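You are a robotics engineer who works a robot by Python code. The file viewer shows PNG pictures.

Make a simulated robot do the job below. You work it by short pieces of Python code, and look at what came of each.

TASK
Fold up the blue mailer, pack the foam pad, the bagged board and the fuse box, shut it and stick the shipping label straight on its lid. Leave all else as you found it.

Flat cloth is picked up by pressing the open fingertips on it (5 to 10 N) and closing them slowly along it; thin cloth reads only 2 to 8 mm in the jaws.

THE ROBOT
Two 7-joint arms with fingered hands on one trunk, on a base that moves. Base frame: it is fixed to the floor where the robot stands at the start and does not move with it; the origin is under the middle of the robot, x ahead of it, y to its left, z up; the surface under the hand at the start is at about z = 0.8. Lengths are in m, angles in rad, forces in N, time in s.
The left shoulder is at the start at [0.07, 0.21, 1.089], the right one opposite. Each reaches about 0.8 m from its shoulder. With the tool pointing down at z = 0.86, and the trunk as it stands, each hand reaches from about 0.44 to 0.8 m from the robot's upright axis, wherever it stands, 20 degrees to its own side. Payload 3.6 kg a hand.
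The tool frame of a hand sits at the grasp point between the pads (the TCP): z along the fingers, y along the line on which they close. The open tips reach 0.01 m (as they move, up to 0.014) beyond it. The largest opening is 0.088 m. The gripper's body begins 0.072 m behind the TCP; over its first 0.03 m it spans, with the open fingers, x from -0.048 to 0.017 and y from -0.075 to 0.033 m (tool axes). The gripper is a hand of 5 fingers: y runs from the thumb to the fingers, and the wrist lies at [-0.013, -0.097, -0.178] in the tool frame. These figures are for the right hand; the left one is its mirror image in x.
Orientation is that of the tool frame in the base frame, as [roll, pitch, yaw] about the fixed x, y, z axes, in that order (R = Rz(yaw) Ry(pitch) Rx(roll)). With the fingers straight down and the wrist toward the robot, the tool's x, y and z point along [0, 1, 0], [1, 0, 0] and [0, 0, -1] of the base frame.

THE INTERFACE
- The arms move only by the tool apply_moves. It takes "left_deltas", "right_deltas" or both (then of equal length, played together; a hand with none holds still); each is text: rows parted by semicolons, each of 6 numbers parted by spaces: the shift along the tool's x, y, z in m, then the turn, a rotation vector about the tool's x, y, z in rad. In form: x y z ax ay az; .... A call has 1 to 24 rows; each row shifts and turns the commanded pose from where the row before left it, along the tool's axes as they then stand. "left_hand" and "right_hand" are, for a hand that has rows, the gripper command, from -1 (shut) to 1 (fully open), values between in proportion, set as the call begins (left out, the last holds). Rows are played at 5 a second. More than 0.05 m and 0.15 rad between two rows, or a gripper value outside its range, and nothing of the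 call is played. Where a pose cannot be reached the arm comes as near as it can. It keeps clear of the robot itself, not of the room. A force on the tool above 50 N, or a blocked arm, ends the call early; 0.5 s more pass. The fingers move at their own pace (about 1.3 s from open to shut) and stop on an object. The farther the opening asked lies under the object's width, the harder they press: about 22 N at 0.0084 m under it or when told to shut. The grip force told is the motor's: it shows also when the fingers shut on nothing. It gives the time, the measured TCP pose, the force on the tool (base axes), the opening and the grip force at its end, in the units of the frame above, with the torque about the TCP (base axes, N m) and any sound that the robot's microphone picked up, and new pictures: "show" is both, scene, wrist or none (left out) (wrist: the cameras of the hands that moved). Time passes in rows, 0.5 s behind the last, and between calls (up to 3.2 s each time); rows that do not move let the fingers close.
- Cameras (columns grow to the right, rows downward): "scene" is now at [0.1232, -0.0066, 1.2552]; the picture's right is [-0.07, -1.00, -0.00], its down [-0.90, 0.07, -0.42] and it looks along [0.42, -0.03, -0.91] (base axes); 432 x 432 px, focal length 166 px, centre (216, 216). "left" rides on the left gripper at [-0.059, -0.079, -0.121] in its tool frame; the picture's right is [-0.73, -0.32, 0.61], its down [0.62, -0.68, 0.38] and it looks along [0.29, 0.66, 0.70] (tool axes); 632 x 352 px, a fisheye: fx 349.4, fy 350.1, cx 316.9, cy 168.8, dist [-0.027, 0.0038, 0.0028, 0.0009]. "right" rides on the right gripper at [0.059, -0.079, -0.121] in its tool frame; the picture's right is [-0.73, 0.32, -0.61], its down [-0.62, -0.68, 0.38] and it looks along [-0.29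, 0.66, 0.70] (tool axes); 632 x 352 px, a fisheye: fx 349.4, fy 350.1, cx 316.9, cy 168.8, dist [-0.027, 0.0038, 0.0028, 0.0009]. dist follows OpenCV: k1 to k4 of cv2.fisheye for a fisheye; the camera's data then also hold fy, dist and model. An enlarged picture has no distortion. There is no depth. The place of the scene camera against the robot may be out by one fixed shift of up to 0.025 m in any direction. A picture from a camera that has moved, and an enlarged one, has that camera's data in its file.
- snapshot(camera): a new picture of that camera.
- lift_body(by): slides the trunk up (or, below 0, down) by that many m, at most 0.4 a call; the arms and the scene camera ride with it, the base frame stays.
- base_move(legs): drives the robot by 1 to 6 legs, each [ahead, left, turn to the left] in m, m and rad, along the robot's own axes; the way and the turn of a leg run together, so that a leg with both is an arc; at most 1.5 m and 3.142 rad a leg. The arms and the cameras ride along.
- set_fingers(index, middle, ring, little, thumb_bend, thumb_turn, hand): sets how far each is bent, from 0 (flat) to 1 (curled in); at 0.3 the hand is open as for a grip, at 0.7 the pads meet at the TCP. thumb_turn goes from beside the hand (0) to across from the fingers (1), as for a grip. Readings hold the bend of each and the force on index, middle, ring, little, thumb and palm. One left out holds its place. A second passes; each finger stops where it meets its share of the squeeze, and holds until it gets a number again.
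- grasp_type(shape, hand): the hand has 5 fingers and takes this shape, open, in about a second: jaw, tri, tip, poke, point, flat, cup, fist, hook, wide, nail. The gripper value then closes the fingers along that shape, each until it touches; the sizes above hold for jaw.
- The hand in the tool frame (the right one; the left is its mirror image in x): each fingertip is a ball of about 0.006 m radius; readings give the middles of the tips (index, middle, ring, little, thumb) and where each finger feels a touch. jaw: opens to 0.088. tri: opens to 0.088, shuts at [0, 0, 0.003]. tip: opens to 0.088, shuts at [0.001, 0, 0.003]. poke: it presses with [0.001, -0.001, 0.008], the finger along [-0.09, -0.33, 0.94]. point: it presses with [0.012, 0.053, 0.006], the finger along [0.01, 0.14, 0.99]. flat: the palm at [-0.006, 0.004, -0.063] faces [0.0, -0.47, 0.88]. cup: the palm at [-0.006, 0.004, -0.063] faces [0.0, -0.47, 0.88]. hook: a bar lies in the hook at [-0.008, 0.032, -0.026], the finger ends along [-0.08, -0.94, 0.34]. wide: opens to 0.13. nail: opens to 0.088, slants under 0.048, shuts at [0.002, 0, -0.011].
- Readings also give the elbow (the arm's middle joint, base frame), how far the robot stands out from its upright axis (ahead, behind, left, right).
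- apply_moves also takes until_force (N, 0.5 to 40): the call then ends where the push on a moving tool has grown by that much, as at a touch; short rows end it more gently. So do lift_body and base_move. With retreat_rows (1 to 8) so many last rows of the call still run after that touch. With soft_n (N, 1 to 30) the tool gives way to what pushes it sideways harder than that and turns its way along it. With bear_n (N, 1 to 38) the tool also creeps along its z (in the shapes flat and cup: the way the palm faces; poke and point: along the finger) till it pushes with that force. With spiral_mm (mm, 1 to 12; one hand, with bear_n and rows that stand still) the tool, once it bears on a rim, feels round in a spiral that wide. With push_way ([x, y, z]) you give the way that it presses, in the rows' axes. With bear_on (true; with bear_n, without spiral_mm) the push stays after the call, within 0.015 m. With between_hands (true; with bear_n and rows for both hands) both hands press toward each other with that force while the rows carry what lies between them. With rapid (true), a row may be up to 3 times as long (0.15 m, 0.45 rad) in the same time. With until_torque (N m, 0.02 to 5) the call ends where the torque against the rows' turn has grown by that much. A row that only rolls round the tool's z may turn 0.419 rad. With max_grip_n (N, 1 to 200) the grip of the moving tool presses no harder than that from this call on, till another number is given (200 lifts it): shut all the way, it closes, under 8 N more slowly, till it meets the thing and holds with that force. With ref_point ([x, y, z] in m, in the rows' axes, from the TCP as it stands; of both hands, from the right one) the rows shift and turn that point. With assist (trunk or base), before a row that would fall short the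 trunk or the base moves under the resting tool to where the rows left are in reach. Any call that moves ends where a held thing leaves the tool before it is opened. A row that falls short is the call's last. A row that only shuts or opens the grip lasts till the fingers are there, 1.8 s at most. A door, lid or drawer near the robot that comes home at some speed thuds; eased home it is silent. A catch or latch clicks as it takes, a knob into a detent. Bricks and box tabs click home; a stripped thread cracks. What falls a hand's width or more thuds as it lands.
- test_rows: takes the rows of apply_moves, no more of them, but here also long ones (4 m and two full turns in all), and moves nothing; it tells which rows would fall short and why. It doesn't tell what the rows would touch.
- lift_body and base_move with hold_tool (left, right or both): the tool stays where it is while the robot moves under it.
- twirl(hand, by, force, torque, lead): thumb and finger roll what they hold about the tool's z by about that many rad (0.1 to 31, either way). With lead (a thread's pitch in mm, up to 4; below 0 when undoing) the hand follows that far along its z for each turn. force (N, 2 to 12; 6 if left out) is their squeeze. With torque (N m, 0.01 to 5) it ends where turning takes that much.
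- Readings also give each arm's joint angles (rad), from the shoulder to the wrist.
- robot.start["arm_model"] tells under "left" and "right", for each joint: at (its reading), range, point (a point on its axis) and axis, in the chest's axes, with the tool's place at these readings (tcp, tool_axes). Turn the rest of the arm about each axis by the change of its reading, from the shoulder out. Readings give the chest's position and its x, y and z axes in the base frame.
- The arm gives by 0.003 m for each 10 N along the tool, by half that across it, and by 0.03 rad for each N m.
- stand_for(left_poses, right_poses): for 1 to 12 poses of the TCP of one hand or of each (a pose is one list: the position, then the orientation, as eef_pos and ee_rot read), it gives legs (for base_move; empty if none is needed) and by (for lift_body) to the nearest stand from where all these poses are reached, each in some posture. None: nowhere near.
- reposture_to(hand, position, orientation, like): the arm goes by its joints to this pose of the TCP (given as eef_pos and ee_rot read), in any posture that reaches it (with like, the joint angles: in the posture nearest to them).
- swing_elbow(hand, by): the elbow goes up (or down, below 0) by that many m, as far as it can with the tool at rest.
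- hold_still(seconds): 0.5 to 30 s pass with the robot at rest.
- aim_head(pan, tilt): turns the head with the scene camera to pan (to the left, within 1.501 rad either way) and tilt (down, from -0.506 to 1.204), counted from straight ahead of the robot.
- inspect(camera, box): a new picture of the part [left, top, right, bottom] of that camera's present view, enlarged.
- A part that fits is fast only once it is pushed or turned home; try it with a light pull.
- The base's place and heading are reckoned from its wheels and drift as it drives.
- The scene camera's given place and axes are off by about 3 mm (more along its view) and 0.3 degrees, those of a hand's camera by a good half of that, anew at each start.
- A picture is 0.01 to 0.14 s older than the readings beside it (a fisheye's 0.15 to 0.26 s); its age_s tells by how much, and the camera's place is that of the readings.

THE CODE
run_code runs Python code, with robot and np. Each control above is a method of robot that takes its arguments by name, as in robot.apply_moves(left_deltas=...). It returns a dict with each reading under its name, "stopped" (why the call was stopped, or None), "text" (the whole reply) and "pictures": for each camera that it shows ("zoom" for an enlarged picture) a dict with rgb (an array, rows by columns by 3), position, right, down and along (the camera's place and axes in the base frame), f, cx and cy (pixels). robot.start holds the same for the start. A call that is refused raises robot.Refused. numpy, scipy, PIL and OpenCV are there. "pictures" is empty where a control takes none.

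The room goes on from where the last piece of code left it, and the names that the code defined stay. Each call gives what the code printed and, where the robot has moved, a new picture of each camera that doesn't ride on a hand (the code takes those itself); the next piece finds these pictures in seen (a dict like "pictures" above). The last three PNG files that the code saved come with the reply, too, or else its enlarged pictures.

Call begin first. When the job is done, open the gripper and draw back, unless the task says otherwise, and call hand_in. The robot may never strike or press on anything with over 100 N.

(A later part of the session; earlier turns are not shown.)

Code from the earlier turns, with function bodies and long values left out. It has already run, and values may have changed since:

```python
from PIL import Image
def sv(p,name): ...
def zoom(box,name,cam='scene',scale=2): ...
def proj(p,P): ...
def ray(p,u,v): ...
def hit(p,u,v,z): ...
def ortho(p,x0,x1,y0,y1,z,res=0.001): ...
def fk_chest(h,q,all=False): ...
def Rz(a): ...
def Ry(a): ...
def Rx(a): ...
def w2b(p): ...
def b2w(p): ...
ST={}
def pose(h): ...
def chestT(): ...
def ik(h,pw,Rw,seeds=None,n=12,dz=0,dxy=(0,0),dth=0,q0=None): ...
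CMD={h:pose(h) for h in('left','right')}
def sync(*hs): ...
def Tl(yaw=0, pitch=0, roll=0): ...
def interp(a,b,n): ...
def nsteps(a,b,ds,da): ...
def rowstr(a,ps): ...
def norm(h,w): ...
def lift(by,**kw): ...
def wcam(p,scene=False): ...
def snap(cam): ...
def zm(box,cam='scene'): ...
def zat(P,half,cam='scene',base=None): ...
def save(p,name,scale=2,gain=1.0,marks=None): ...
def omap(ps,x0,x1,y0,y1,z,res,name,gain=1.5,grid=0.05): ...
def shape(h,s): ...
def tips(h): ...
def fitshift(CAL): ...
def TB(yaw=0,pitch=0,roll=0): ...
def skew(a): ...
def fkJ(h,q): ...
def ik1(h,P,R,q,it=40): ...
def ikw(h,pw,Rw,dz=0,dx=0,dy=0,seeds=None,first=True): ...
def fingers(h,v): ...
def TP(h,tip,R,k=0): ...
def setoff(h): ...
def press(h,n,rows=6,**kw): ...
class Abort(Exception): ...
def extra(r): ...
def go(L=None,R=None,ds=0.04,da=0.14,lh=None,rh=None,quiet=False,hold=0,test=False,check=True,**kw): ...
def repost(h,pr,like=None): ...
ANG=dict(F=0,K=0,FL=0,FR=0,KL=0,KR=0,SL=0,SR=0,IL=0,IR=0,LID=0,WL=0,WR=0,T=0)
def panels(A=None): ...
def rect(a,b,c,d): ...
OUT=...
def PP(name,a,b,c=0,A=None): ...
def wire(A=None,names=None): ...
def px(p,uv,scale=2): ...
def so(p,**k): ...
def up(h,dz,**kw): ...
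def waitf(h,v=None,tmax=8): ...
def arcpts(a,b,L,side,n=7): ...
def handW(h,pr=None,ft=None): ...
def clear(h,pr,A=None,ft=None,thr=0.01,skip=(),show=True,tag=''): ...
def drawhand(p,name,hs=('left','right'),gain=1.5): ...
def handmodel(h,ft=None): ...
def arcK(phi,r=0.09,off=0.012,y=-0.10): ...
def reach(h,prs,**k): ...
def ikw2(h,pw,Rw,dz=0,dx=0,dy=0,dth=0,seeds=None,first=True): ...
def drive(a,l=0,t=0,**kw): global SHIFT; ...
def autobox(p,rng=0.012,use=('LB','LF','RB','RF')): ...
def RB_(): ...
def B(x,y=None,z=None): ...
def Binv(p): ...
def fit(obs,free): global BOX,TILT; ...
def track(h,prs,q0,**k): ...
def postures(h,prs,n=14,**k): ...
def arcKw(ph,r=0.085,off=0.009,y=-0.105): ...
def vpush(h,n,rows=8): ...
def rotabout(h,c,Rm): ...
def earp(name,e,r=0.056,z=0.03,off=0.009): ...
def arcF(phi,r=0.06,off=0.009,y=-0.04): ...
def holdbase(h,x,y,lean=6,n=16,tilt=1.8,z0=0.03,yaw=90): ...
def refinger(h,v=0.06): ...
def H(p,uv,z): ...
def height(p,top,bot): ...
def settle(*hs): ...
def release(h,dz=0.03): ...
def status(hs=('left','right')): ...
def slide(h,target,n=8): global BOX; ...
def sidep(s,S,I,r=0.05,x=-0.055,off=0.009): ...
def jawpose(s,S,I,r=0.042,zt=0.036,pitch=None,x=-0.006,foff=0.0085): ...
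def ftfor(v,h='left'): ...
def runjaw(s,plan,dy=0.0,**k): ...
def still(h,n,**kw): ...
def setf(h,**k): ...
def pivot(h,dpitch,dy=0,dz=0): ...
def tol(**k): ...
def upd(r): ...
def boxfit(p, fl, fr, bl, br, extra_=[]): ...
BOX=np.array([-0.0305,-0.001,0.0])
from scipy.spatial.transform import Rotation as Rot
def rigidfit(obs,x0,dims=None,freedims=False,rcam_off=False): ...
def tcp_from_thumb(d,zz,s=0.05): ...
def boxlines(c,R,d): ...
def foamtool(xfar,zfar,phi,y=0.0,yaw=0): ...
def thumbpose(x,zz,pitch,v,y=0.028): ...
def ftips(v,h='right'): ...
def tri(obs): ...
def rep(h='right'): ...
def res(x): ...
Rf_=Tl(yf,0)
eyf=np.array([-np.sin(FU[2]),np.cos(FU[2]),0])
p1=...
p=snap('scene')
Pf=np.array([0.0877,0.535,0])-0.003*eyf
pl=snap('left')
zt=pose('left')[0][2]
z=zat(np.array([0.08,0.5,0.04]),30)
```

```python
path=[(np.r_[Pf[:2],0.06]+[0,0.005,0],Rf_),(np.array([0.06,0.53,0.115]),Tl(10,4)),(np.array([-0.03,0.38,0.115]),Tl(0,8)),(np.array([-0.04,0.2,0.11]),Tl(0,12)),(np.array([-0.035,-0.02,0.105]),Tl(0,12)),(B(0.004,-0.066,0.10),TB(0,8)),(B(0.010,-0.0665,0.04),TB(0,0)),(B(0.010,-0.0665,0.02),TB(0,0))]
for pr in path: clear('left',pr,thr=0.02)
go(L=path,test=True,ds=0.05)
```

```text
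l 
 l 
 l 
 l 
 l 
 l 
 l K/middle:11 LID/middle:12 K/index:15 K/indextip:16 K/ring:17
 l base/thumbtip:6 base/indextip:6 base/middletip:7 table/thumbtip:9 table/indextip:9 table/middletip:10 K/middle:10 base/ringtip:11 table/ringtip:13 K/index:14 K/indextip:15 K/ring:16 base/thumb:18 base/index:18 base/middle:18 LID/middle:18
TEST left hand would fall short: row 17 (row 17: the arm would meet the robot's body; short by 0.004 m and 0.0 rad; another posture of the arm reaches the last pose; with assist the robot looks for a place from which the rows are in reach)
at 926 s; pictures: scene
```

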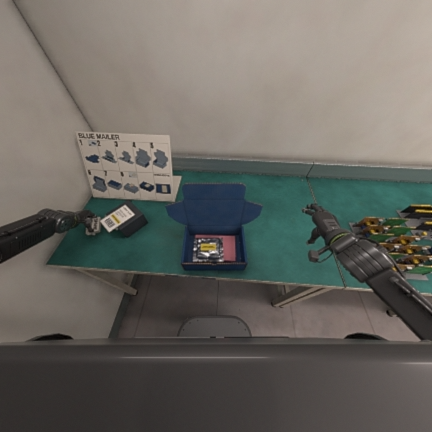

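```python
try:
    go(L=path[:3]+[(np.array([-0.04,0.27,0.11]),Tl(0,12))],ds=0.025,da=0.08); rep('left')
    drive(0,-0.07,0); sync('left','right'); status(); rep('left')
    p2=[(np.array([-0.035,0.1,0.105]),Tl(0,12)),(np.array([-0.035,-0.02,0.105]),Tl(0,12)),(B(0.004,-0.066,0.10),TB(0,8)),(B(0.008,-0.0665,0.045),TB(0,0))]
    go(L=p2,ds=0.025,da=0.08,hold=2); rep('left')
except Abort as e: print('abort',e)
z=zat(B(0,0,0.05),55); save(z,'z.png',gain=1.6); pl=snap('left'); save(pl,'l.png',gain=1.3)
```

```text
L p [-0.0414  0.2707  0.1128] err [-1.4  0.7  2.8] 0.4deg F [-0.3  0.9 -0.5] w 0.078 ff [1.7, 2.8, 1.4, 0.0, 5.8, 0.1] q [ 0.61  1.36 -1.4   2.31 -0.09 -0.96  1.59] el [-0.31  0.5   0.4 ]
t 929.9 w 0.078 gf 7.9 ff [1.7, 2.8, 1.4, 0.0, 5.8, 0.1] touch [[-0.0051, 0.0361, -0.0043], [0.0091, 0.0354, 0.004], [0.0235, 0.0356, 0.001], None, [-0.0009, -0.0393, -0.0046]] mF [-0.07, 0.05, -0.21]
robot [-0.4431 -0.0691  0.    ] -0.002
L p [-0.04    0.2007  0.1131] err [0. 0. 0.] 0.0deg F [ 0.5  0.5 -0.1] w 0.078 ff [1.9, 2.8, 1.3, 0.0, 5.7, 0.0] q [ 0.61  1.36 -1.4   2.31 -0.09 -0.96  1.59] el [-0.31  0.44  0.4 ]
R p [-0.0224 -0.3725  0.1871] err [0. 0. 0.] 0.0deg F [-0.1  0.3  0.2] w 0.0961 ff [0.0, 0.1, 0.0, 0.0, 0.0, 0.0] q [-0.54  0.9   0.12  2.41  0.11 -0.8   0.82] el [-0.45 -0.52  0.3 ]
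t 931.9 w 0.078 gf 7.9 ff [1.9, 2.8, 1.3, 0.0, 5.7, 0.0] touch [[-0.0052, 0.0361, -0.0037], [0.0084, 0.0367, 0.0022], [0.0229, 0.0355, 0.0012], None, [-0.0005, -0.0393, -0.0043]] mF [0.18, 0.01, -0.18]
L p [-0.0235 -0.0696  0.0449] err [-1.  -2.1 -0.1] 0.2deg F [ 0.2 -0.7 -0.6] w 0.078 ff [1.7, 2.7, 1.3, 0.0, 5.8, 0.0] q [ 0.03  0.03 -0.7   1.86 -0.37 -1.36  0.7 ] el [-0.34  0.13  0.16]
t 935.8 w 0.078 gf 8.2 ff [1.7, 2.7, 1.3, 0.0, 5.8, 0.0] touch [[-0.005, 0.0361, -0.004], [0.0085, 0.0357, 0.0027], [0.0229, 0.0361, 0.0], None, [-0.0009, -0.0388, -0.0048]] mF [0.09, -0.03, -0.76]
at 936 s; pictures: scene, z.png, l.png
```

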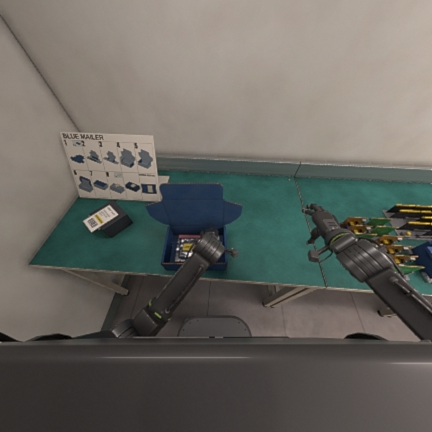

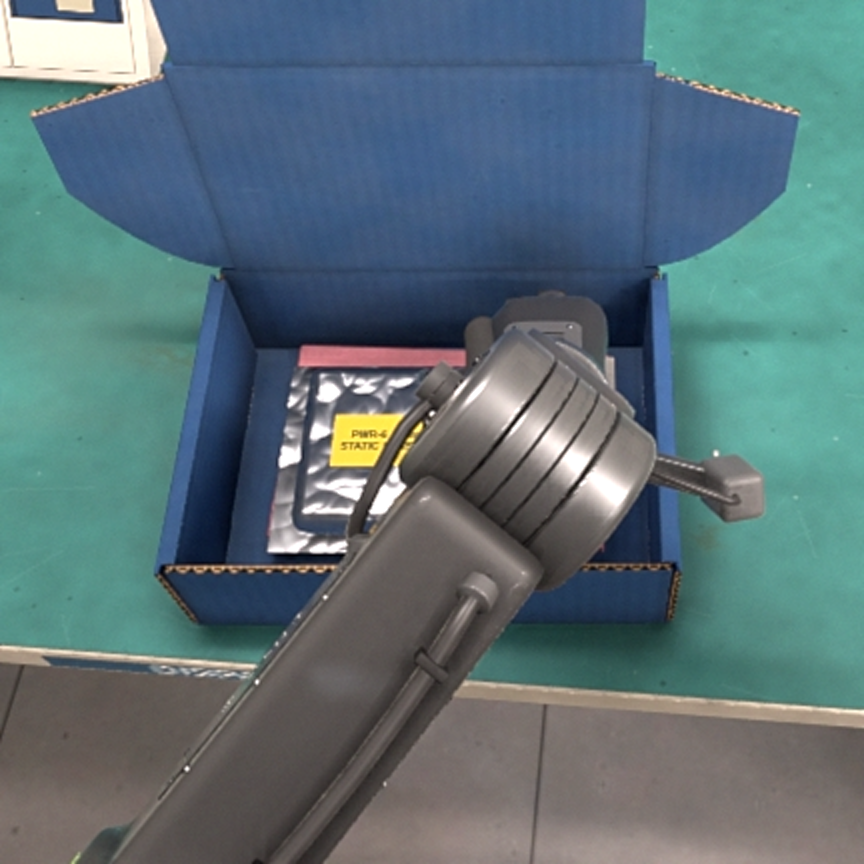

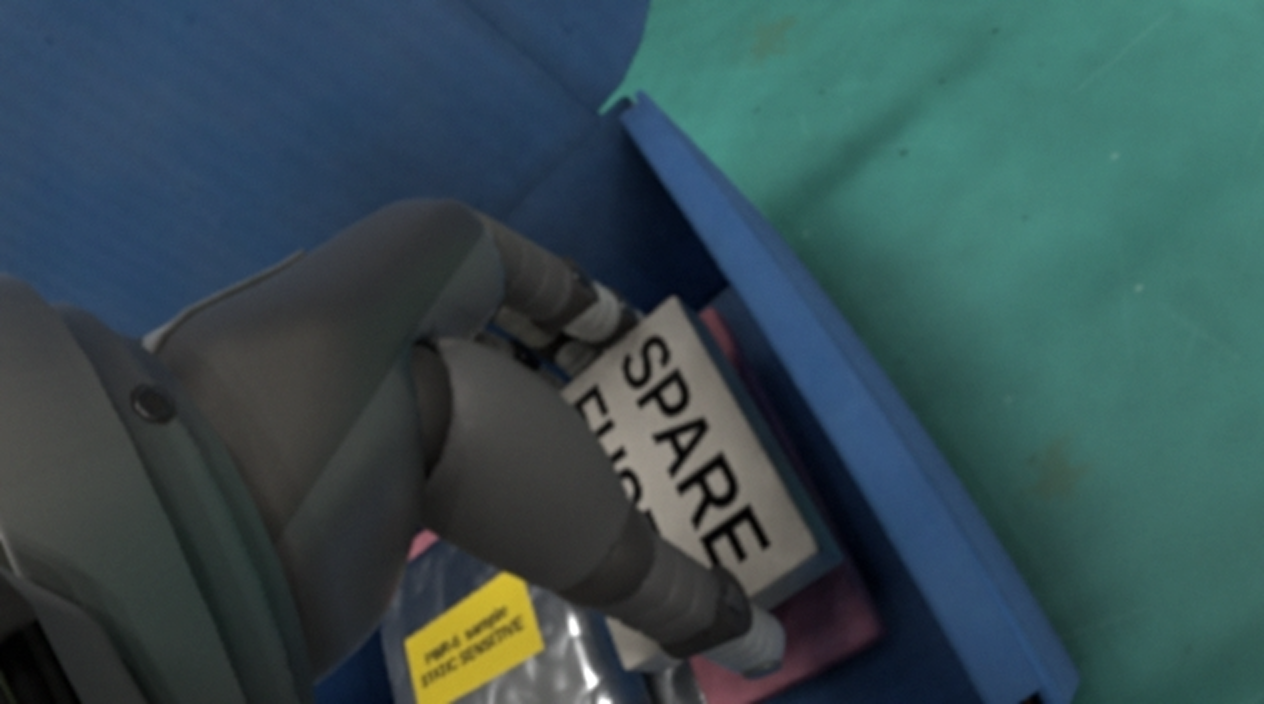

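```python
try:
    go(L=[(B(0.009,-0.0655,0.029),TB())],ds=0.005,until_force=3,quiet=True)
    go(L=[(B(0.009,-0.0655,0.017),TB())],ds=0.002,until_force=2,hold=1); rep('left')
    sync('left')
    go(L=[CMD['left']],lh=0.36,hold=6); rep('left')
    go(L=[(B(0.008,-0.0655,0.055),TB())],ds=0.008,until_force=4)
    go(L=[(B(0.0,-0.06,0.10),TB(0,6)),(B(-0.02,-0.02,0.14),TB(0,20))],ds=0.02)
    go(L=[(np.array([-0.04,0.15,0.17]),Tl(0,25)),(np.array([-0.03,0.25,0.19]),Tl(0,25))])
except Abort as e: print('abort',e)
z=zat(B(0,0,0.05),55); save(z,'z.png',gain=1.6)
z2=zat(B(0.03,0,0.13),75); save(z2,'z2.png',gain=1.6,marks=wire(names=['LID','WL','WR','T','K']))
```

```text
>> stopped in row 5 (left hand): the force on the tool changed by as much as was asked; the commanded pose now lies on the row's line, as far along as the tool got
L p [-0.0209 -0.065   0.0251] err [0.6 1.5 8.1] 0.1deg F [-0.4  0.3  0.9] w 0.078 ff [3.0, 2.6, 1.1, 0.0, 6.1, 0.0] q [ 0.02  0.04 -0.69  1.8  -0.37 -1.3   0.72] el [-0.34  0.13  0.16]
t 938.7 w 0.078 gf 8.4 ff [3.0, 2.6, 1.1, 0.0, 6.1, 0.0] touch [[-0.0047, 0.036, -0.0043], [0.009, 0.0347, 0.0032], [0.0231, 0.0355, 0.0013], None, [0.0001, -0.0391, -0.0036]] mF [0.09, -0.03, -0.76]
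L p [-0.021  -0.0649  0.0249] err [-0.1  0.  -0.2] 0.0deg F [-0.2 -0.7 -0.2] w 0.0872 ff [0.0, 0.1, 0.1, 0.1, 0.0, 0.0] q [ 0.02  0.04 -0.69  1.8  -0.37 -1.3   0.72] el [-0.34  0.13  0.16]
t 941.2 w 0.0872 gf 0.0 ff [0.0, 0.1, 0.1, 0.1, 0.0, 0.0] touch [[-0.0047, 0.036, -0.0043], [0.009, 0.0347, 0.0032], [0.0231, 0.0355, 0.0013], None, [0.0001, -0.0391, -0.0036]] mF [-0.11, 0.06, 0.18]
L p [-0.0228 -0.0683  0.0524] err [-0.3 -1.8 -2.6] 0.1deg F [-0.5 -0.8  0. ] w 0.0872 ff [0.1, 0.0, 0.0, 0.0, 0.1, 0.1] q [ 0.03  0.02 -0.69  1.89 -0.37 -1.39  0.68] el [-0.34  0.13  0.16]
L p [-0.0517 -0.0231  0.1374] err [-1.2 -2.1 -2.6] 0.3deg F [-1.1 -0.4  0. ] w 0.0872 ff [0.0, 0.1, 0.1, 0.0, 0.0, 0.0] q [-0.2   0.16 -0.71  2.29 -0.64 -1.24  0.68] el [-0.41  0.17  0.17]
L p [-0.0312  0.2481  0.1896] err [-1.2 -1.9 -0.4] 0.2deg F [ 0.9  0.1 -0.3] w 0.0872 ff [0.1, 0.0, 0.1, 0.1, 0.1, 0.1] q [-0.66  0.93  0.23  2.42  0.14 -0.75  0.85] el [-0.46  0.39  0.31]
at 947 s; pictures: scene, z.png, z2.png
```

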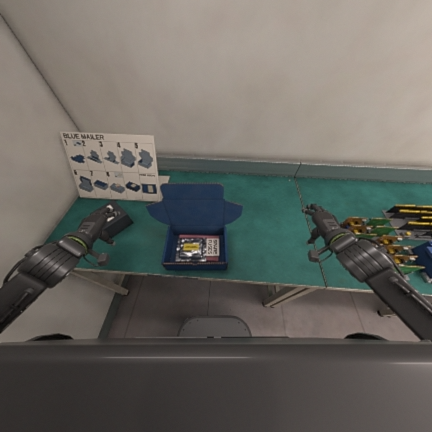

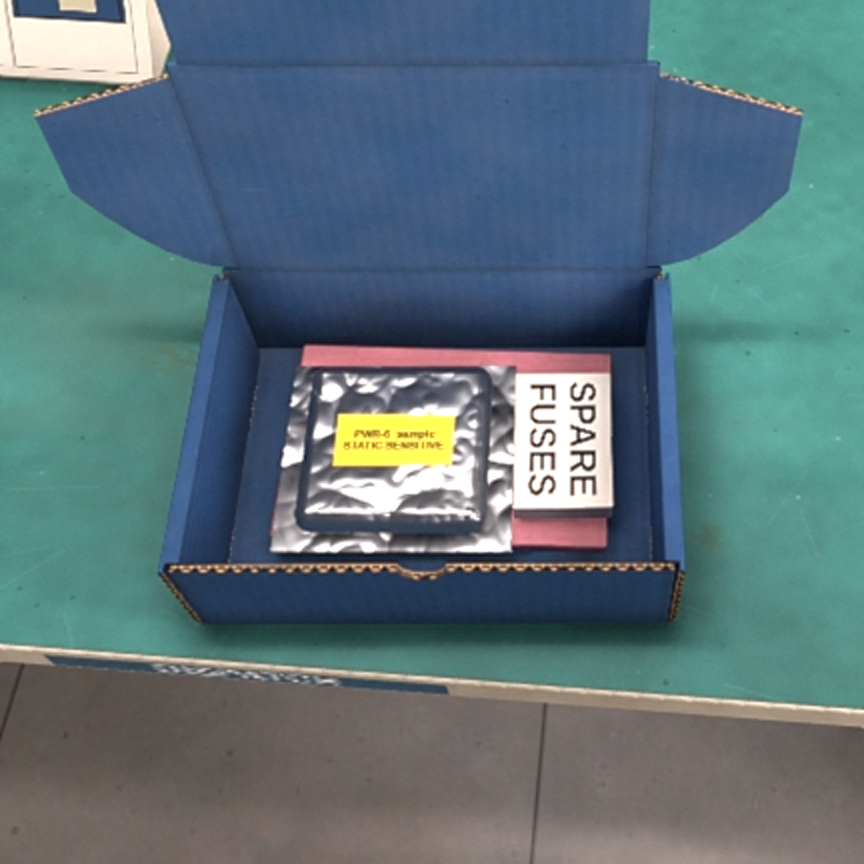

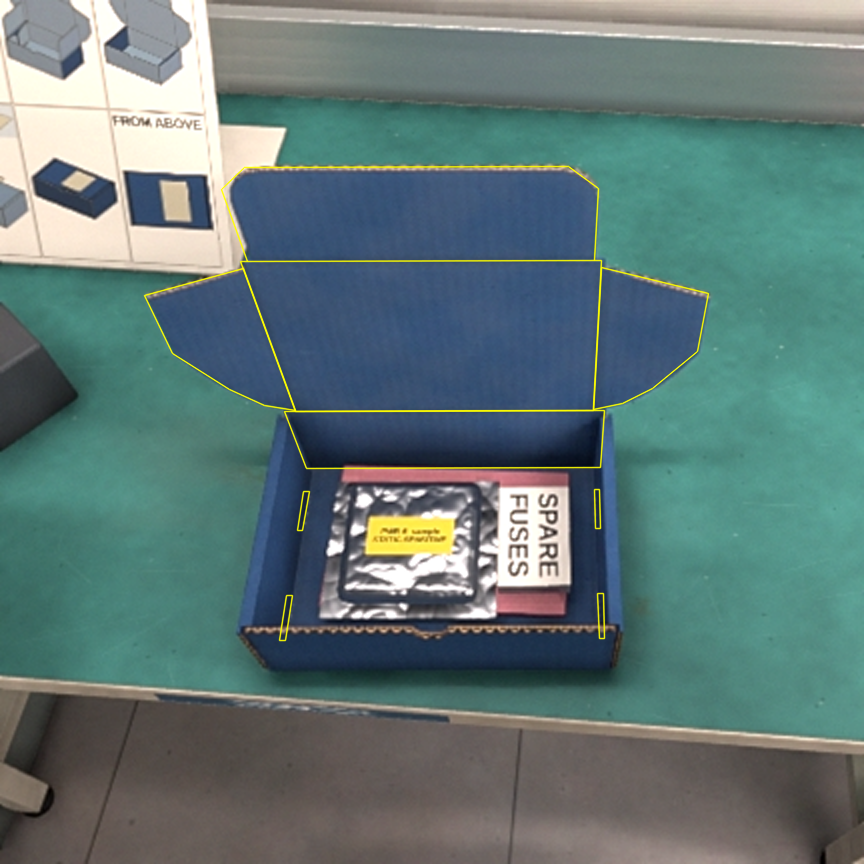

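```python
for k in ['K','LID','WL','WR','T','F','SL','IL']:
    print(k,np.round(OUT[k],4).tolist()); print('   ',[np.round(v,4).tolist() for v in panels()[k]])
n,P,r=handW('right',(np.zeros(3),np.eye(3)))
import collections
d=collections.OrderedDict()
for a,b,c in zip(n,P,r): d.setdefault(a,[]).append((np.round(b,3).tolist(),c))
for k,v in d.items(): print(k,len(v),v[0],v[-1])
zs=zat(np.array([0.27,0.43,0.07]),42); save(zs,'zs.png',gain=1.2)
```

```text
K [[0.0, -0.113], [0.075, -0.113], [0.075, 0.113], [0.0, 0.113], [0.0, -0.113]]
    [[0.077, 0.0, 0.0012], [0.0523, 0.0, 0.9986], [0.0, 1.0, 0.0], [-0.9986, 0.0, 0.0523]]
LID [[0.0, -0.105], [0.151, -0.105], [0.151, 0.105], [0.0, 0.105], [0.0, -0.105]]
    [[0.0809, 0.0, 0.0761], [0.0523, 0.0, 0.9986], [0.0, 1.0, 0.0], [-0.9986, 0.0, 0.0523]]
WL [[0.0, 0.001], [0.02, 0.008], [0.04, 0.026], [0.066, 0.066], [0.066, 0.122], [0.0, 0.145], [0.0, 0.001]]
    [[0.0809, 0.105, 0.0761], [0.0, 1.0, 0.0], [0.0523, 0.0, 0.9986], [-0.9986, 0.0, 0.0523]]
WR [[0.0, 0.001], [0.02, 0.008], [0.04, 0.026], [0.066, 0.066], [0.066, 0.122], [0.0, 0.145], [0.0, 0.001]]
    [[0.0809, -0.105, 0.0761], [-0.0, -1.0, 0.0], [0.0523, 0.0, 0.9986], [-0.9986, 0.0, 0.0523]]
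T [[0.0, -0.101], [0.055, -0.101], [0.07, -0.085], [0.07, 0.085], [0.055, 0.101], [0.0, 0.101]]
    [[0.0888, 0.0, 0.2269], [0.0523, 0.0, 0.9986], [0.0, 1.0, 0.0], [-0.9986, 0.0, 0.0523]]
F [[0.0, -0.113], [0.075, -0.113], [0.075, 0.113], [0.0, 0.113], [0.0, -0.113]]
    [[-0.077, 0.0, 0.0012], [-0.0, 0.0, 1.0], [0.0, 1.0, 0.0], [1.0, 0.0, 0.0]]
SL [[0.0, -0.078], [0.075, -0.078], [0.075, 0.078], [0.0, 0.078], [0.0, -0.078]]
    [[0.0, 0.1155, 0.0012], [0.0, 0.0, 1.0], [1.0, 0.0, 0.0], [0.0, -1.0, 0.0]]
IL [[0.0, -0.074], [0.073, -0.0715], [0.073, 0.0715], [0.0, 0.074], [0.0, -0.074]]
    [[0.0, 0.1085, 0.0762], [0.0, -0.0, -1.0], [1.0, 0.0, 0.0], [0.0, 1.0, -0.0]]
wrist 3 ([-0.013, -0.097, -0.178], np.float64(0.048)) ([-0.013, -0.047, -0.114], np.float64(0.033))
cam 2 ([0.063, -0.086, -0.129], np.float64(0.022)) ([0.035, -0.07, -0.13], np.float64(0.012))
palm 9 ([-0.032, 0.008, -0.07], np.float64(0.016)) ([0.004, -0.028, -0.1], np.float64(0.016))
index 6 ([0.007, 0.021, -0.06], np.float64(0.008)) ([0.005, 0.052, -0.011], np.float64(0.007))
indextip 1 ([0.005, 0.052, 0.001], np.float64(0.007)) ([0.005, 0.052, 0.001], np.float64(0.007))
middle 6 ([-0.009, 0.026, -0.063], np.float64(0.008)) ([-0.009, 0.059, -0.012], np.float64(0.007))
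middletip 1 ([-0.009, 0.056, 0.0], np.float64(0.007)) ([-0.009, 0.056, 0.0], np.float64(0.007))
ring 6 ([-0.023, 0.019, -0.066], np.float64(0.008)) ([-0.023, 0.053, -0.014], np.float64(0.007))
ringtip 1 ([-0.023, 0.055, -0.002], np.float64(0.007)) ([-0.023, 0.055, -0.002], np.float64(0.007))
little 6 ([-0.037, 0.009, -0.068], np.float64(0.008)) ([-0.036, 0.048, -0.03], np.float64(0.007))
littletip 1 ([-0.036, 0.053, -0.02], np.float64(0.007)) ([-0.036, 0.053, -0.02], np.float64(0.007))
thumb 7 ([0.004, -0.022, -0.074], np.float64(0.013)) ([0.002, -0.055, -0.014], np.float64(0.0085))
thumbtip 1 ([-0.0, -0.057, -0.002], np.float64(0.0085)) ([-0.0, -0.057, -0.002], np.float64(0.0085))
at 947 s; pictures: zs.png
```

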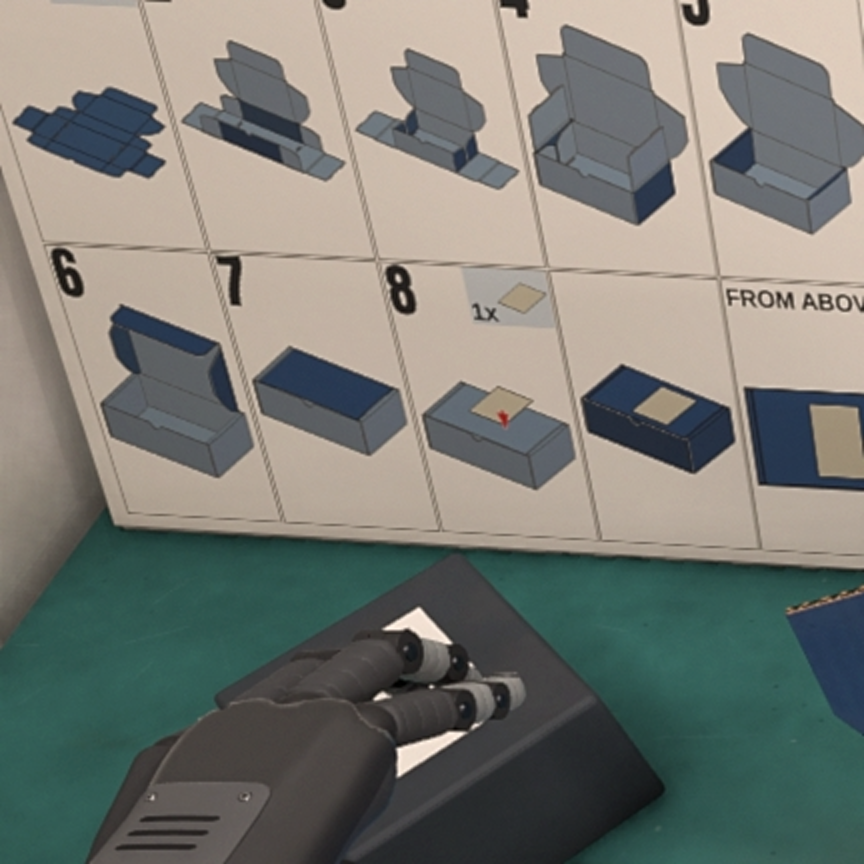

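```python
def lidframe(A=None):
    o,u,v,nin=panels(A)['LID']
    Rz_=Rot.from_euler('z',BOX[2]).as_matrix()
    return B(*o),Rz_@np.array(u),Rz_@np.array(v),Rz_@np.array(nin)
def wingaxes(s,th):
    o,u,v,nin=lidframe(); t=np.radians(th)
    return np.cos(t)*s*v+np.sin(t)*nin, -np.cos(t)*nin+np.sin(t)*s*v
def wingR(s,phi,tilt=0):
    d,n=wingaxes(s,phi); o,u,v,nin=lidframe()
    zt=-d*np.cos(np.radians(tilt))-u*np.sin(np.radians(tilt))
    return np.column_stack([np.cross(n,zt),n,zt])
def wingpose(s,th,phi,a=0.048,b=0.10,tilt=0,back=0):
    o,u,v,nin=lidframe(); d,n=wingaxes(s,th); R=wingR(s,phi,tilt)
    return o+b*u+s*0.105*v+a*d-R[:,2]*(0.003+back),R
def forkpose(s,xt,yt,phi,g,b=0.10,tilt=0):
    # thumb tip centre xt in front of the crease, yt outside of it
    o,u,v,nin=lidframe(); R=wingR(s,phi,tilt)
    return o+b*u+s*(0.105+yt)*v+xt*nin-R@np.array([0,-g/2,0.003]),R
print(ST['robot x, y, heading'])
for tilt in (0,20):
  for dx in (0,-0.05,-0.1):
    for dz in (0,-0.1,-0.2):
        prs=[wingpose(-1,0,15,tilt=tilt,back=0.06),wingpose(-1,0,15,tilt=tilt),wingpose(-1,45,42,tilt=tilt),wingpose(-1,88,65,tilt=tilt),forkpose(-1,0.042,0.07,-10,0.052,tilt=tilt),forkpose(-1,0.042,-0.025,-10,0.052,tilt=tilt)]
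        print(tilt,dx,dz,reach('right',prs,dx=dx,dy=0.07,dz=dz))
```

```text
[-0.0686, -0.3649, 0.343]
0 0 0 ######
0 0 -0.1 ######
0 0 -0.2 ##..##
0 -0.05 0 ######
0 -0.05 -0.1 ######
0 -0.05 -0.2 ######
0 -0.1 0 ######
0 -0.1 -0.1 ######
0 -0.1 -0.2 ######
20 0 0 ######
20 0 -0.1 ##..##
20 0 -0.2 ##..##
20 -0.05 0 ######
20 -0.05 -0.1 ######
20 -0.05 -0.2 ##..##
20 -0.1 0 ######
20 -0.1 -0.1 ######
20 -0.1 -0.2 ######
at 947 s; pictures: none, as the robot has not moved
```

```python
drive(-0.055,0.069,0); sync('left','right')
shape('left','jaw'); shape('right','jaw')
go(L=[CMD['left']],R=[CMD['right']],lh=-0.1,rh=-0.1,hold=5,max_grip_n=200)
def seqA(s): return [wingpose(s,0,12,tilt=10,back=0.07),wingpose(s,0,12,tilt=10),wingpose(s,45,40,tilt=5),wingpose(s,88,65,tilt=0)]
for s,h in ((1,'left'),(-1,'right')):
    for pr,th in zip(seqA(s),(0,0,45,88)):
        A=dict(ANG,WL=th,WR=th); print(pr[0].round(3),end=''); clear(h,pr,A=A,thr=0.02)
go(L=seqA(1),R=seqA(-1),test=True,ds=0.05,da=0.15)
```

```text
robot [-0.4958  0.0009  0.    ] -0.001
L p [-0.0881  0.3201  0.1891] err [-0.3  1.6 -0.2] 0.0deg F [ 0.1 -0.  -1. ] w 0.0399 ff [0.0, 0.0, 0.0, 0.0, 0.0, 0.0] q [-0.66  0.93  0.22  2.42  0.13 -0.75  0.85] el [-0.51  0.46  0.31]
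R p [-0.0781 -0.3001  0.187 ] err [-0.4  0.3 -1.2] 0.0deg F [-0.4  0.5 -0.1] w 0.0398 ff [0.0, 0.1, 0.1, 0.0, 0.2, 0.0] q [-0.54  0.9   0.12  2.41  0.11 -0.81  0.82] el [-0.5  -0.45  0.3 ]
[0.041 0.222 0.189] l 
[0.055 0.155 0.177] l WL/ringtip:15 WL/littletip:16 WL/thumbtip:16 WL/middletip:17 WL/indextip:17
[0.02  0.14  0.178] l WL/thumbtip:16 WL/indextip:18 WL/ringtip:18 WL/middletip:18
[0.005 0.107 0.179] l WL/thumbtip:14 WL/thumb:15 WL/indextip:16 WL/middletip:16 WL/ringtip:17
[ 0.041 -0.224  0.189] r 
[ 0.055 -0.157  0.177] r WR/middletip:16 WR/littletip:16 WR/ringtip:17 WR/thumbtip:17 WR/indextip:18
[ 0.02  -0.142  0.178] r WR/middletip:17 WR/thumbtip:18 WR/indextip:18
[ 0.005 -0.109  0.179] r WR/middletip:15 WR/thumbtip:15 WR/thumb:16 WR/indextip:17 WR/ringtip:18
TEST every row is in reach
at 954 s; pictures: scene
```

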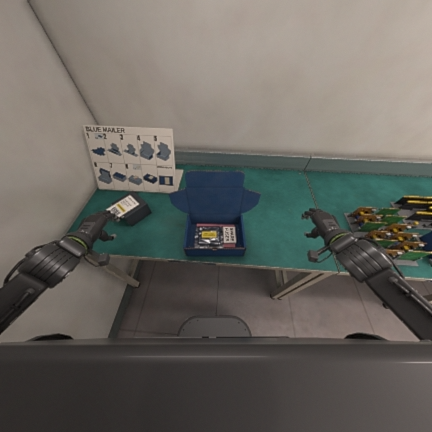

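```python
go(L=seqA(1)[:1],R=seqA(-1)[:1],ds=0.025,da=0.1,hold=2)
NM=['LID','WL','WR','T','K','F']
z=zat(B(0.03,0,0.13),75); save(z,'z.png',gain=1.5,marks=wire(names=NM))
pl=snap('left'); save(pl,'l.png',gain=1.3,marks=wire(names=NM)); pr_=snap('right'); save(pr_,'r.png',gain=1.5,marks=wire(names=NM))
```

```text
L p [0.0398 0.2211 0.1908] err [-1.6 -1.3  1.4] 0.2deg F [ 0.1  0.1 -0.2] w 0.0399 ff [0.0, 0.0, 0.0, 0.0, 0.1, 0.1] q [ 0.1   0.8  -0.29  1.63  2.1  -0.48  0.14] el [-0.38  0.43  0.26]
R p [ 0.0406 -0.2241  0.1884] err [-0.8  0.2 -1. ] 0.1deg F [ 0.5 -0.2  0.1] w 0.0398 ff [0.0, 0.0, 0.0, 0.0, 0.1, 0.0] q [ 0.09  0.77 -0.25  1.61  2.07 -0.52  0.14] el [-0.38 -0.42  0.25]
at 958 s; pictures: scene, z.png, l.png, r.png
```

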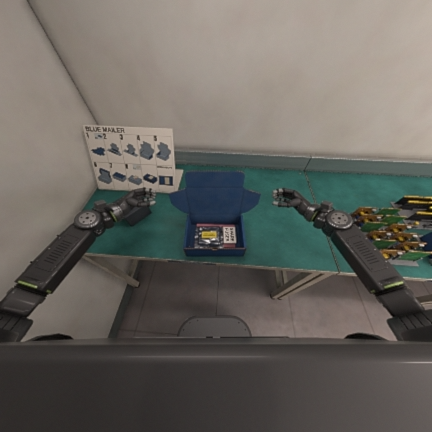

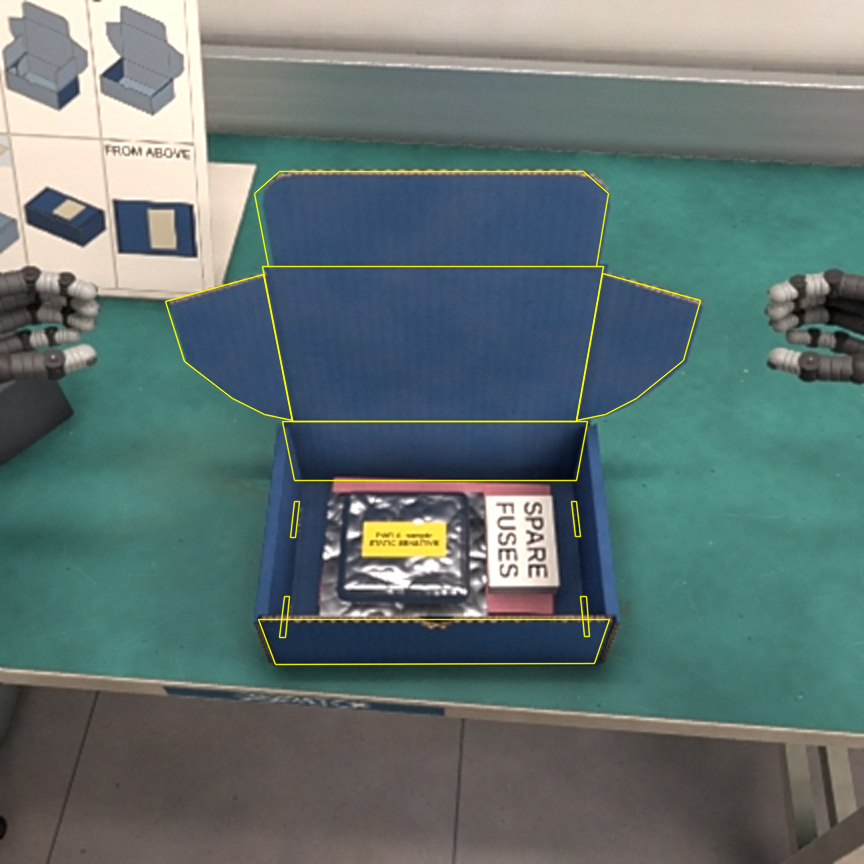

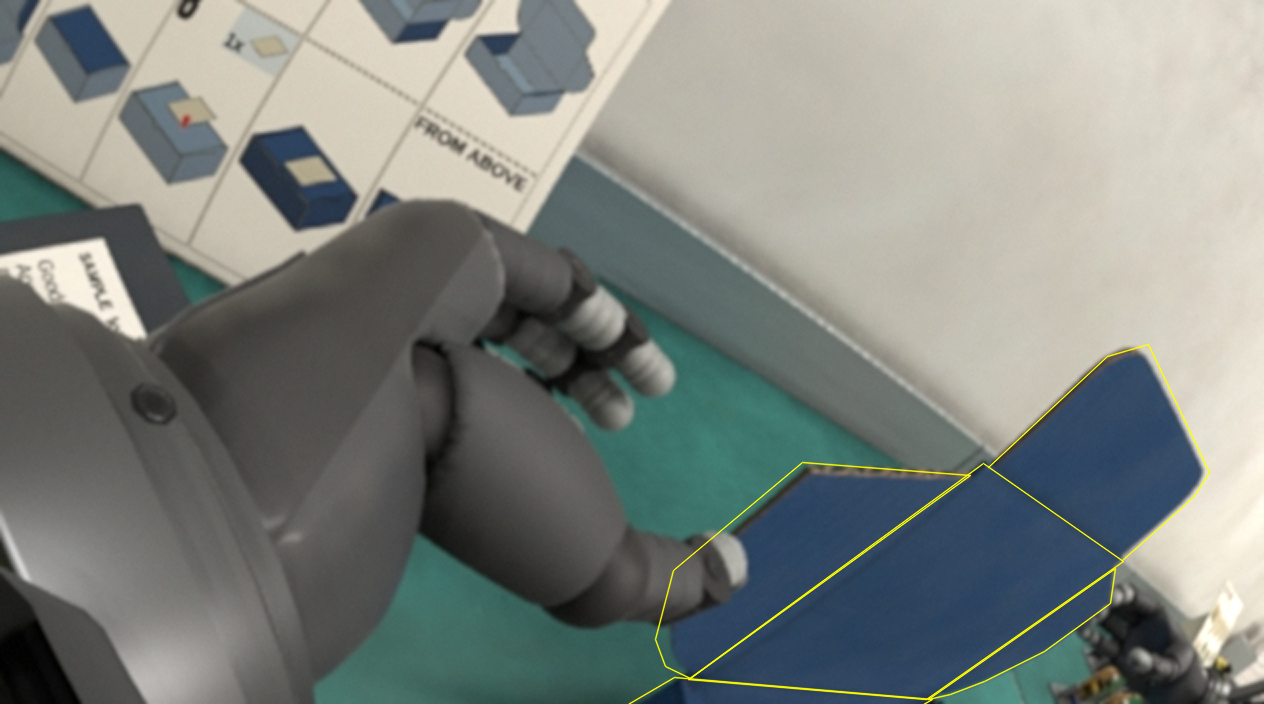

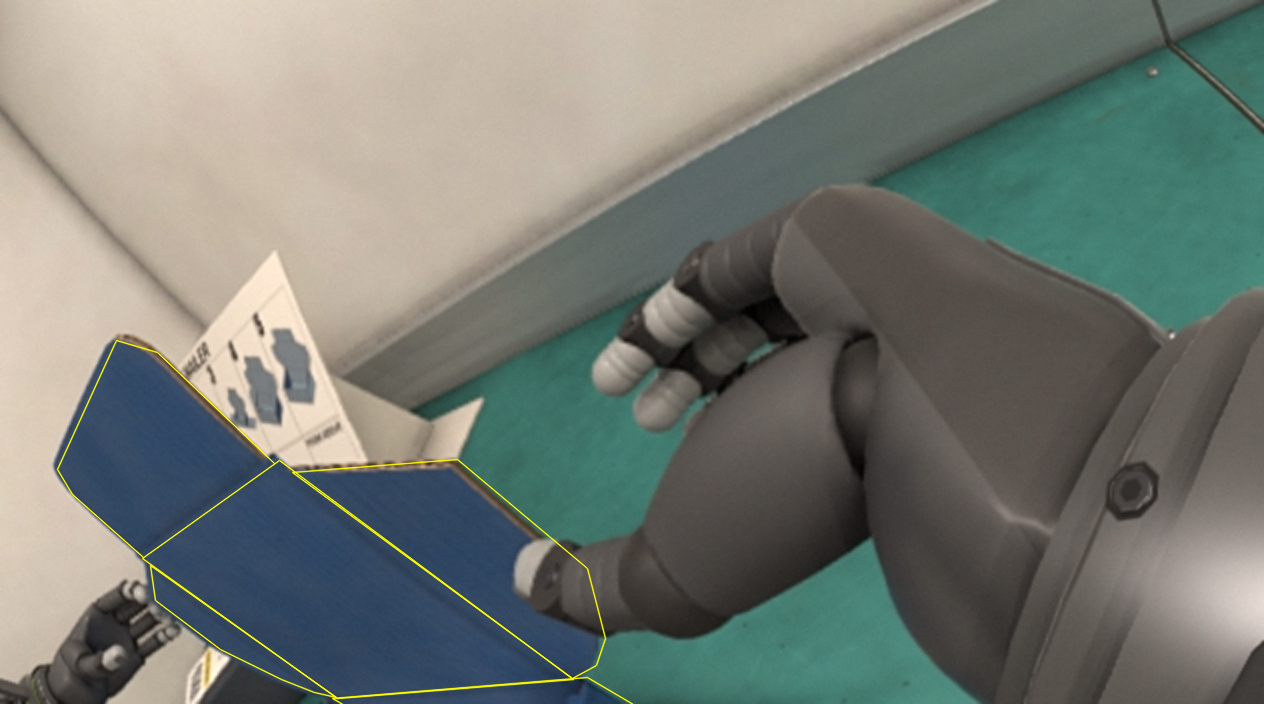

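```python
BOX[1]=-0.0018
go(L=[wingpose(1,0,12,a=0.046,tilt=10)],R=[wingpose(-1,0,12,a=0.046,tilt=10)],ds=0.012,hold=2,until_force=3)
go(L=[CMD['left']],R=[CMD['right']],lh=-1,rh=-1,hold=7,max_grip_n=14); rep('left'); rep('right')
z=zat(B(0.03,0,0.13),75); save(z,'z.png',gain=1.5,marks=wire(names=NM))
pl=snap('left'); save(pl,'l.png',gain=1.3,marks=wire(names=NM))
```

```text
L p [0.0552 0.151  0.177 ] err [ 0.2 -1.1  0.5] 0.3deg F [-0.4 -0.1 -0.4] w 0.0399 ff [0.1, 0.0, 0.0, 0.0, 0.0, 0.0] q [ 0.22  0.73 -0.51  1.64  1.95 -0.3   0.26] el [-0.35  0.41  0.25]
R p [ 0.0536 -0.1534  0.1764] err [-1.5  2.3 -0.1] 0.1deg F [0.2 0.5 0.2] w 0.0398 ff [0.0, 0.0, 0.1, 0.0, 0.1, 0.0] q [ 0.21  0.71 -0.47  1.63  1.94 -0.34  0.25] el [-0.35 -0.4   0.24]
L p [0.0552 0.151  0.1767] err [ 0.2 -1.1  0.2] 0.4deg F [-0.3 -1.1  0.2] w 0.0 ff [9.8, 2.4, 2.0, 0.1, 14.1, 0.1] q [ 0.23  0.73 -0.52  1.64  1.95 -0.31  0.26] el [-0.35  0.41  0.25]
R p [ 0.0536 -0.1531  0.1764] err [-1.5  2.6 -0.1] 0.2deg F [0.3 0.8 0.7] w 0.0 ff [6.0, 1.9, 3.3, 0.5, 11.8, 0.0] q [ 0.21  0.71 -0.47  1.63  1.94 -0.34  0.25] el [-0.35 -0.4   0.24]
t 965.0 w 0.0 gf 14.2 ff [9.8, 2.4, 2.0, 0.1, 14.1, 0.1] touch [[-0.0078, -0.0017, 0.0029], [0.0098, -0.0031, 0.0022], [0.0232, -0.0033, -0.0002], None, [-0.0015, -0.0064, 0.0034]] mF [0.19, -0.07, 0.13]
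t 965.0 w 0.0 gf 13.9 ff [6.0, 1.9, 3.3, 0.5, 11.8, 0.0] touch [[0.0041, -0.0002, 0.0025], [-0.0093, -0.0016, 0.0015], [-0.0226, -0.0014, 0.0002], [-0.035, -0.0003, -0.0112], [-0.0001, -0.0035, 0.0022]] mF [0.03, 0.17, 0.16]
at 965 s; pictures: scene, z.png, l.png
```

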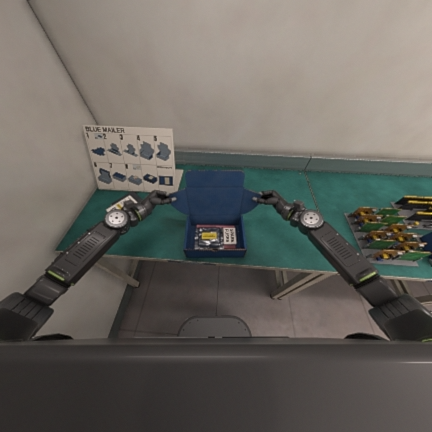

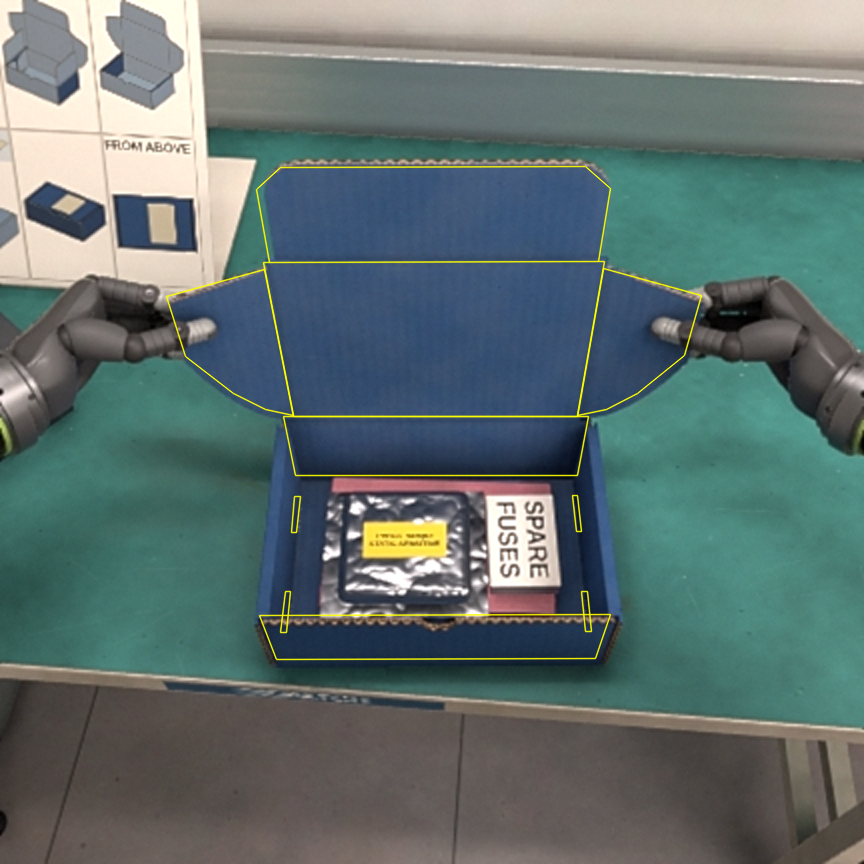

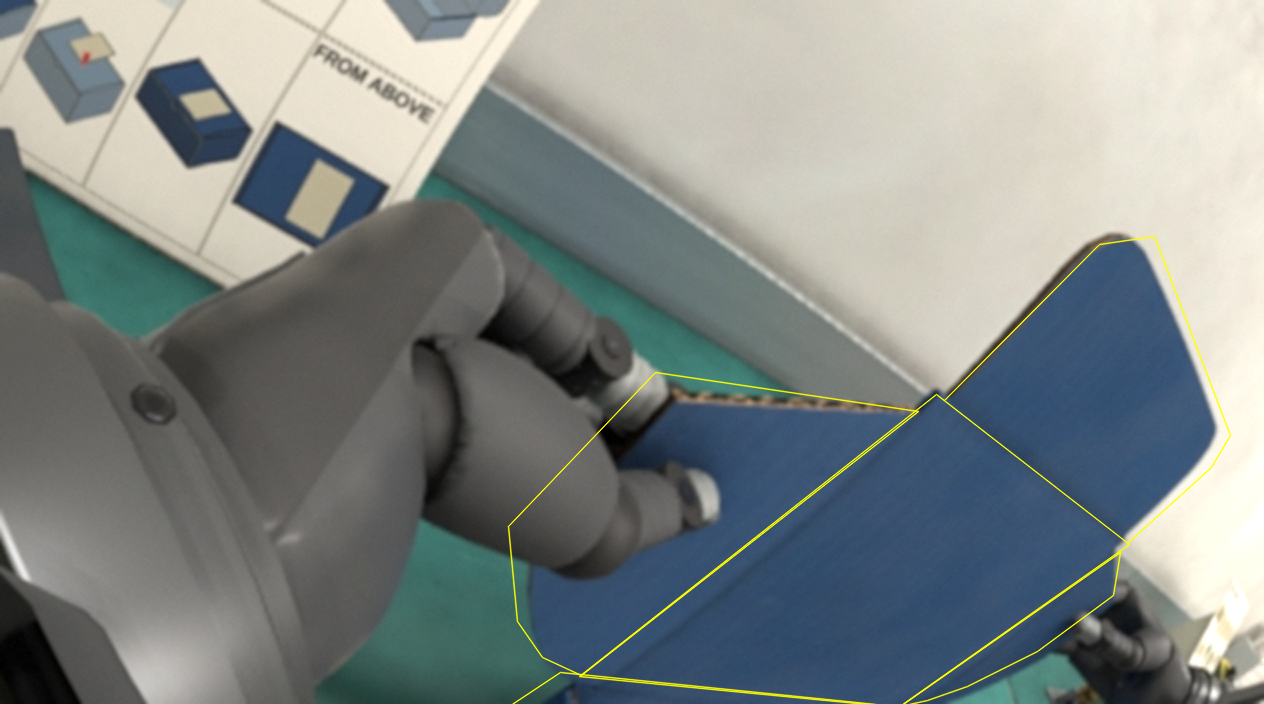

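```python
def phi_of(th): return np.interp(th,[0,20,45,88],[12,28,42,65])
def arcA(s,ths): return [wingpose(s,t,phi_of(t),a=0.046,tilt=np.interp(t,[0,88],[10,3])) for t in ths]
ths=np.arange(4,46,4)
try: go(L=arcA(1,ths),R=arcA(-1,ths),hold=2,until_force=15)
except Abort as e: print('abort',e)
rep('left'); rep('right')
A=dict(ANG,WL=44,WR=44)
z=zat(B(0.03,0,0.13),75); save(z,'z.png',gain=1.5,marks=wire(A,names=NM))
pl=snap('left'); save(pl,'l.png',gain=1.3,marks=wire(A,names=NM))
```

```text
L p [0.021  0.1411 0.1793] err [-0.8  2.6  1.2] 0.3deg F [0.  5.1 2.7] w 0.0 ff [8.9, 4.8, 2.5, 0.0, 13.0, 0.0] q [ 0.41  0.91 -1.14  1.98  2.29  0.8   0.12] el [-0.33  0.43  0.29]
R p [ 0.0221 -0.1438  0.1769] err [ 0.3 -1.7 -1.2] 0.4deg F [-0.9 -5.6  3.8] w 0.0 ff [7.8, 3.2, 4.2, 0.0, 11.9, 0.0] q [ 0.38  0.92 -1.11  1.98  2.29  0.78  0.12] el [-0.34 -0.44  0.28]
t 967.9 w 0.0 gf 14.0 ff [8.9, 4.8, 2.5, 0.0, 13.0, 0.0] touch [[-0.0024, -0.0015, 0.0033], [0.0091, -0.0012, 0.0028], [0.0227, -0.0029, 0.0], None, [0.0002, -0.0036, 0.0022]] mF [-1.99, 5.65, 1.86]
t 967.9 w 0.0 gf 14.2 ff [7.8, 3.2, 4.2, 0.0, 11.9, 0.0] touch [[0.0047, 0.0011, 0.003], [-0.0099, 0.0, 0.0026], [-0.0221, -0.0002, -0.0003], None, [0.0014, -0.0019, 0.0023]] mF [2.18, -6.81, 4.51]
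at 968 s; pictures: scene, z.png, l.png
```

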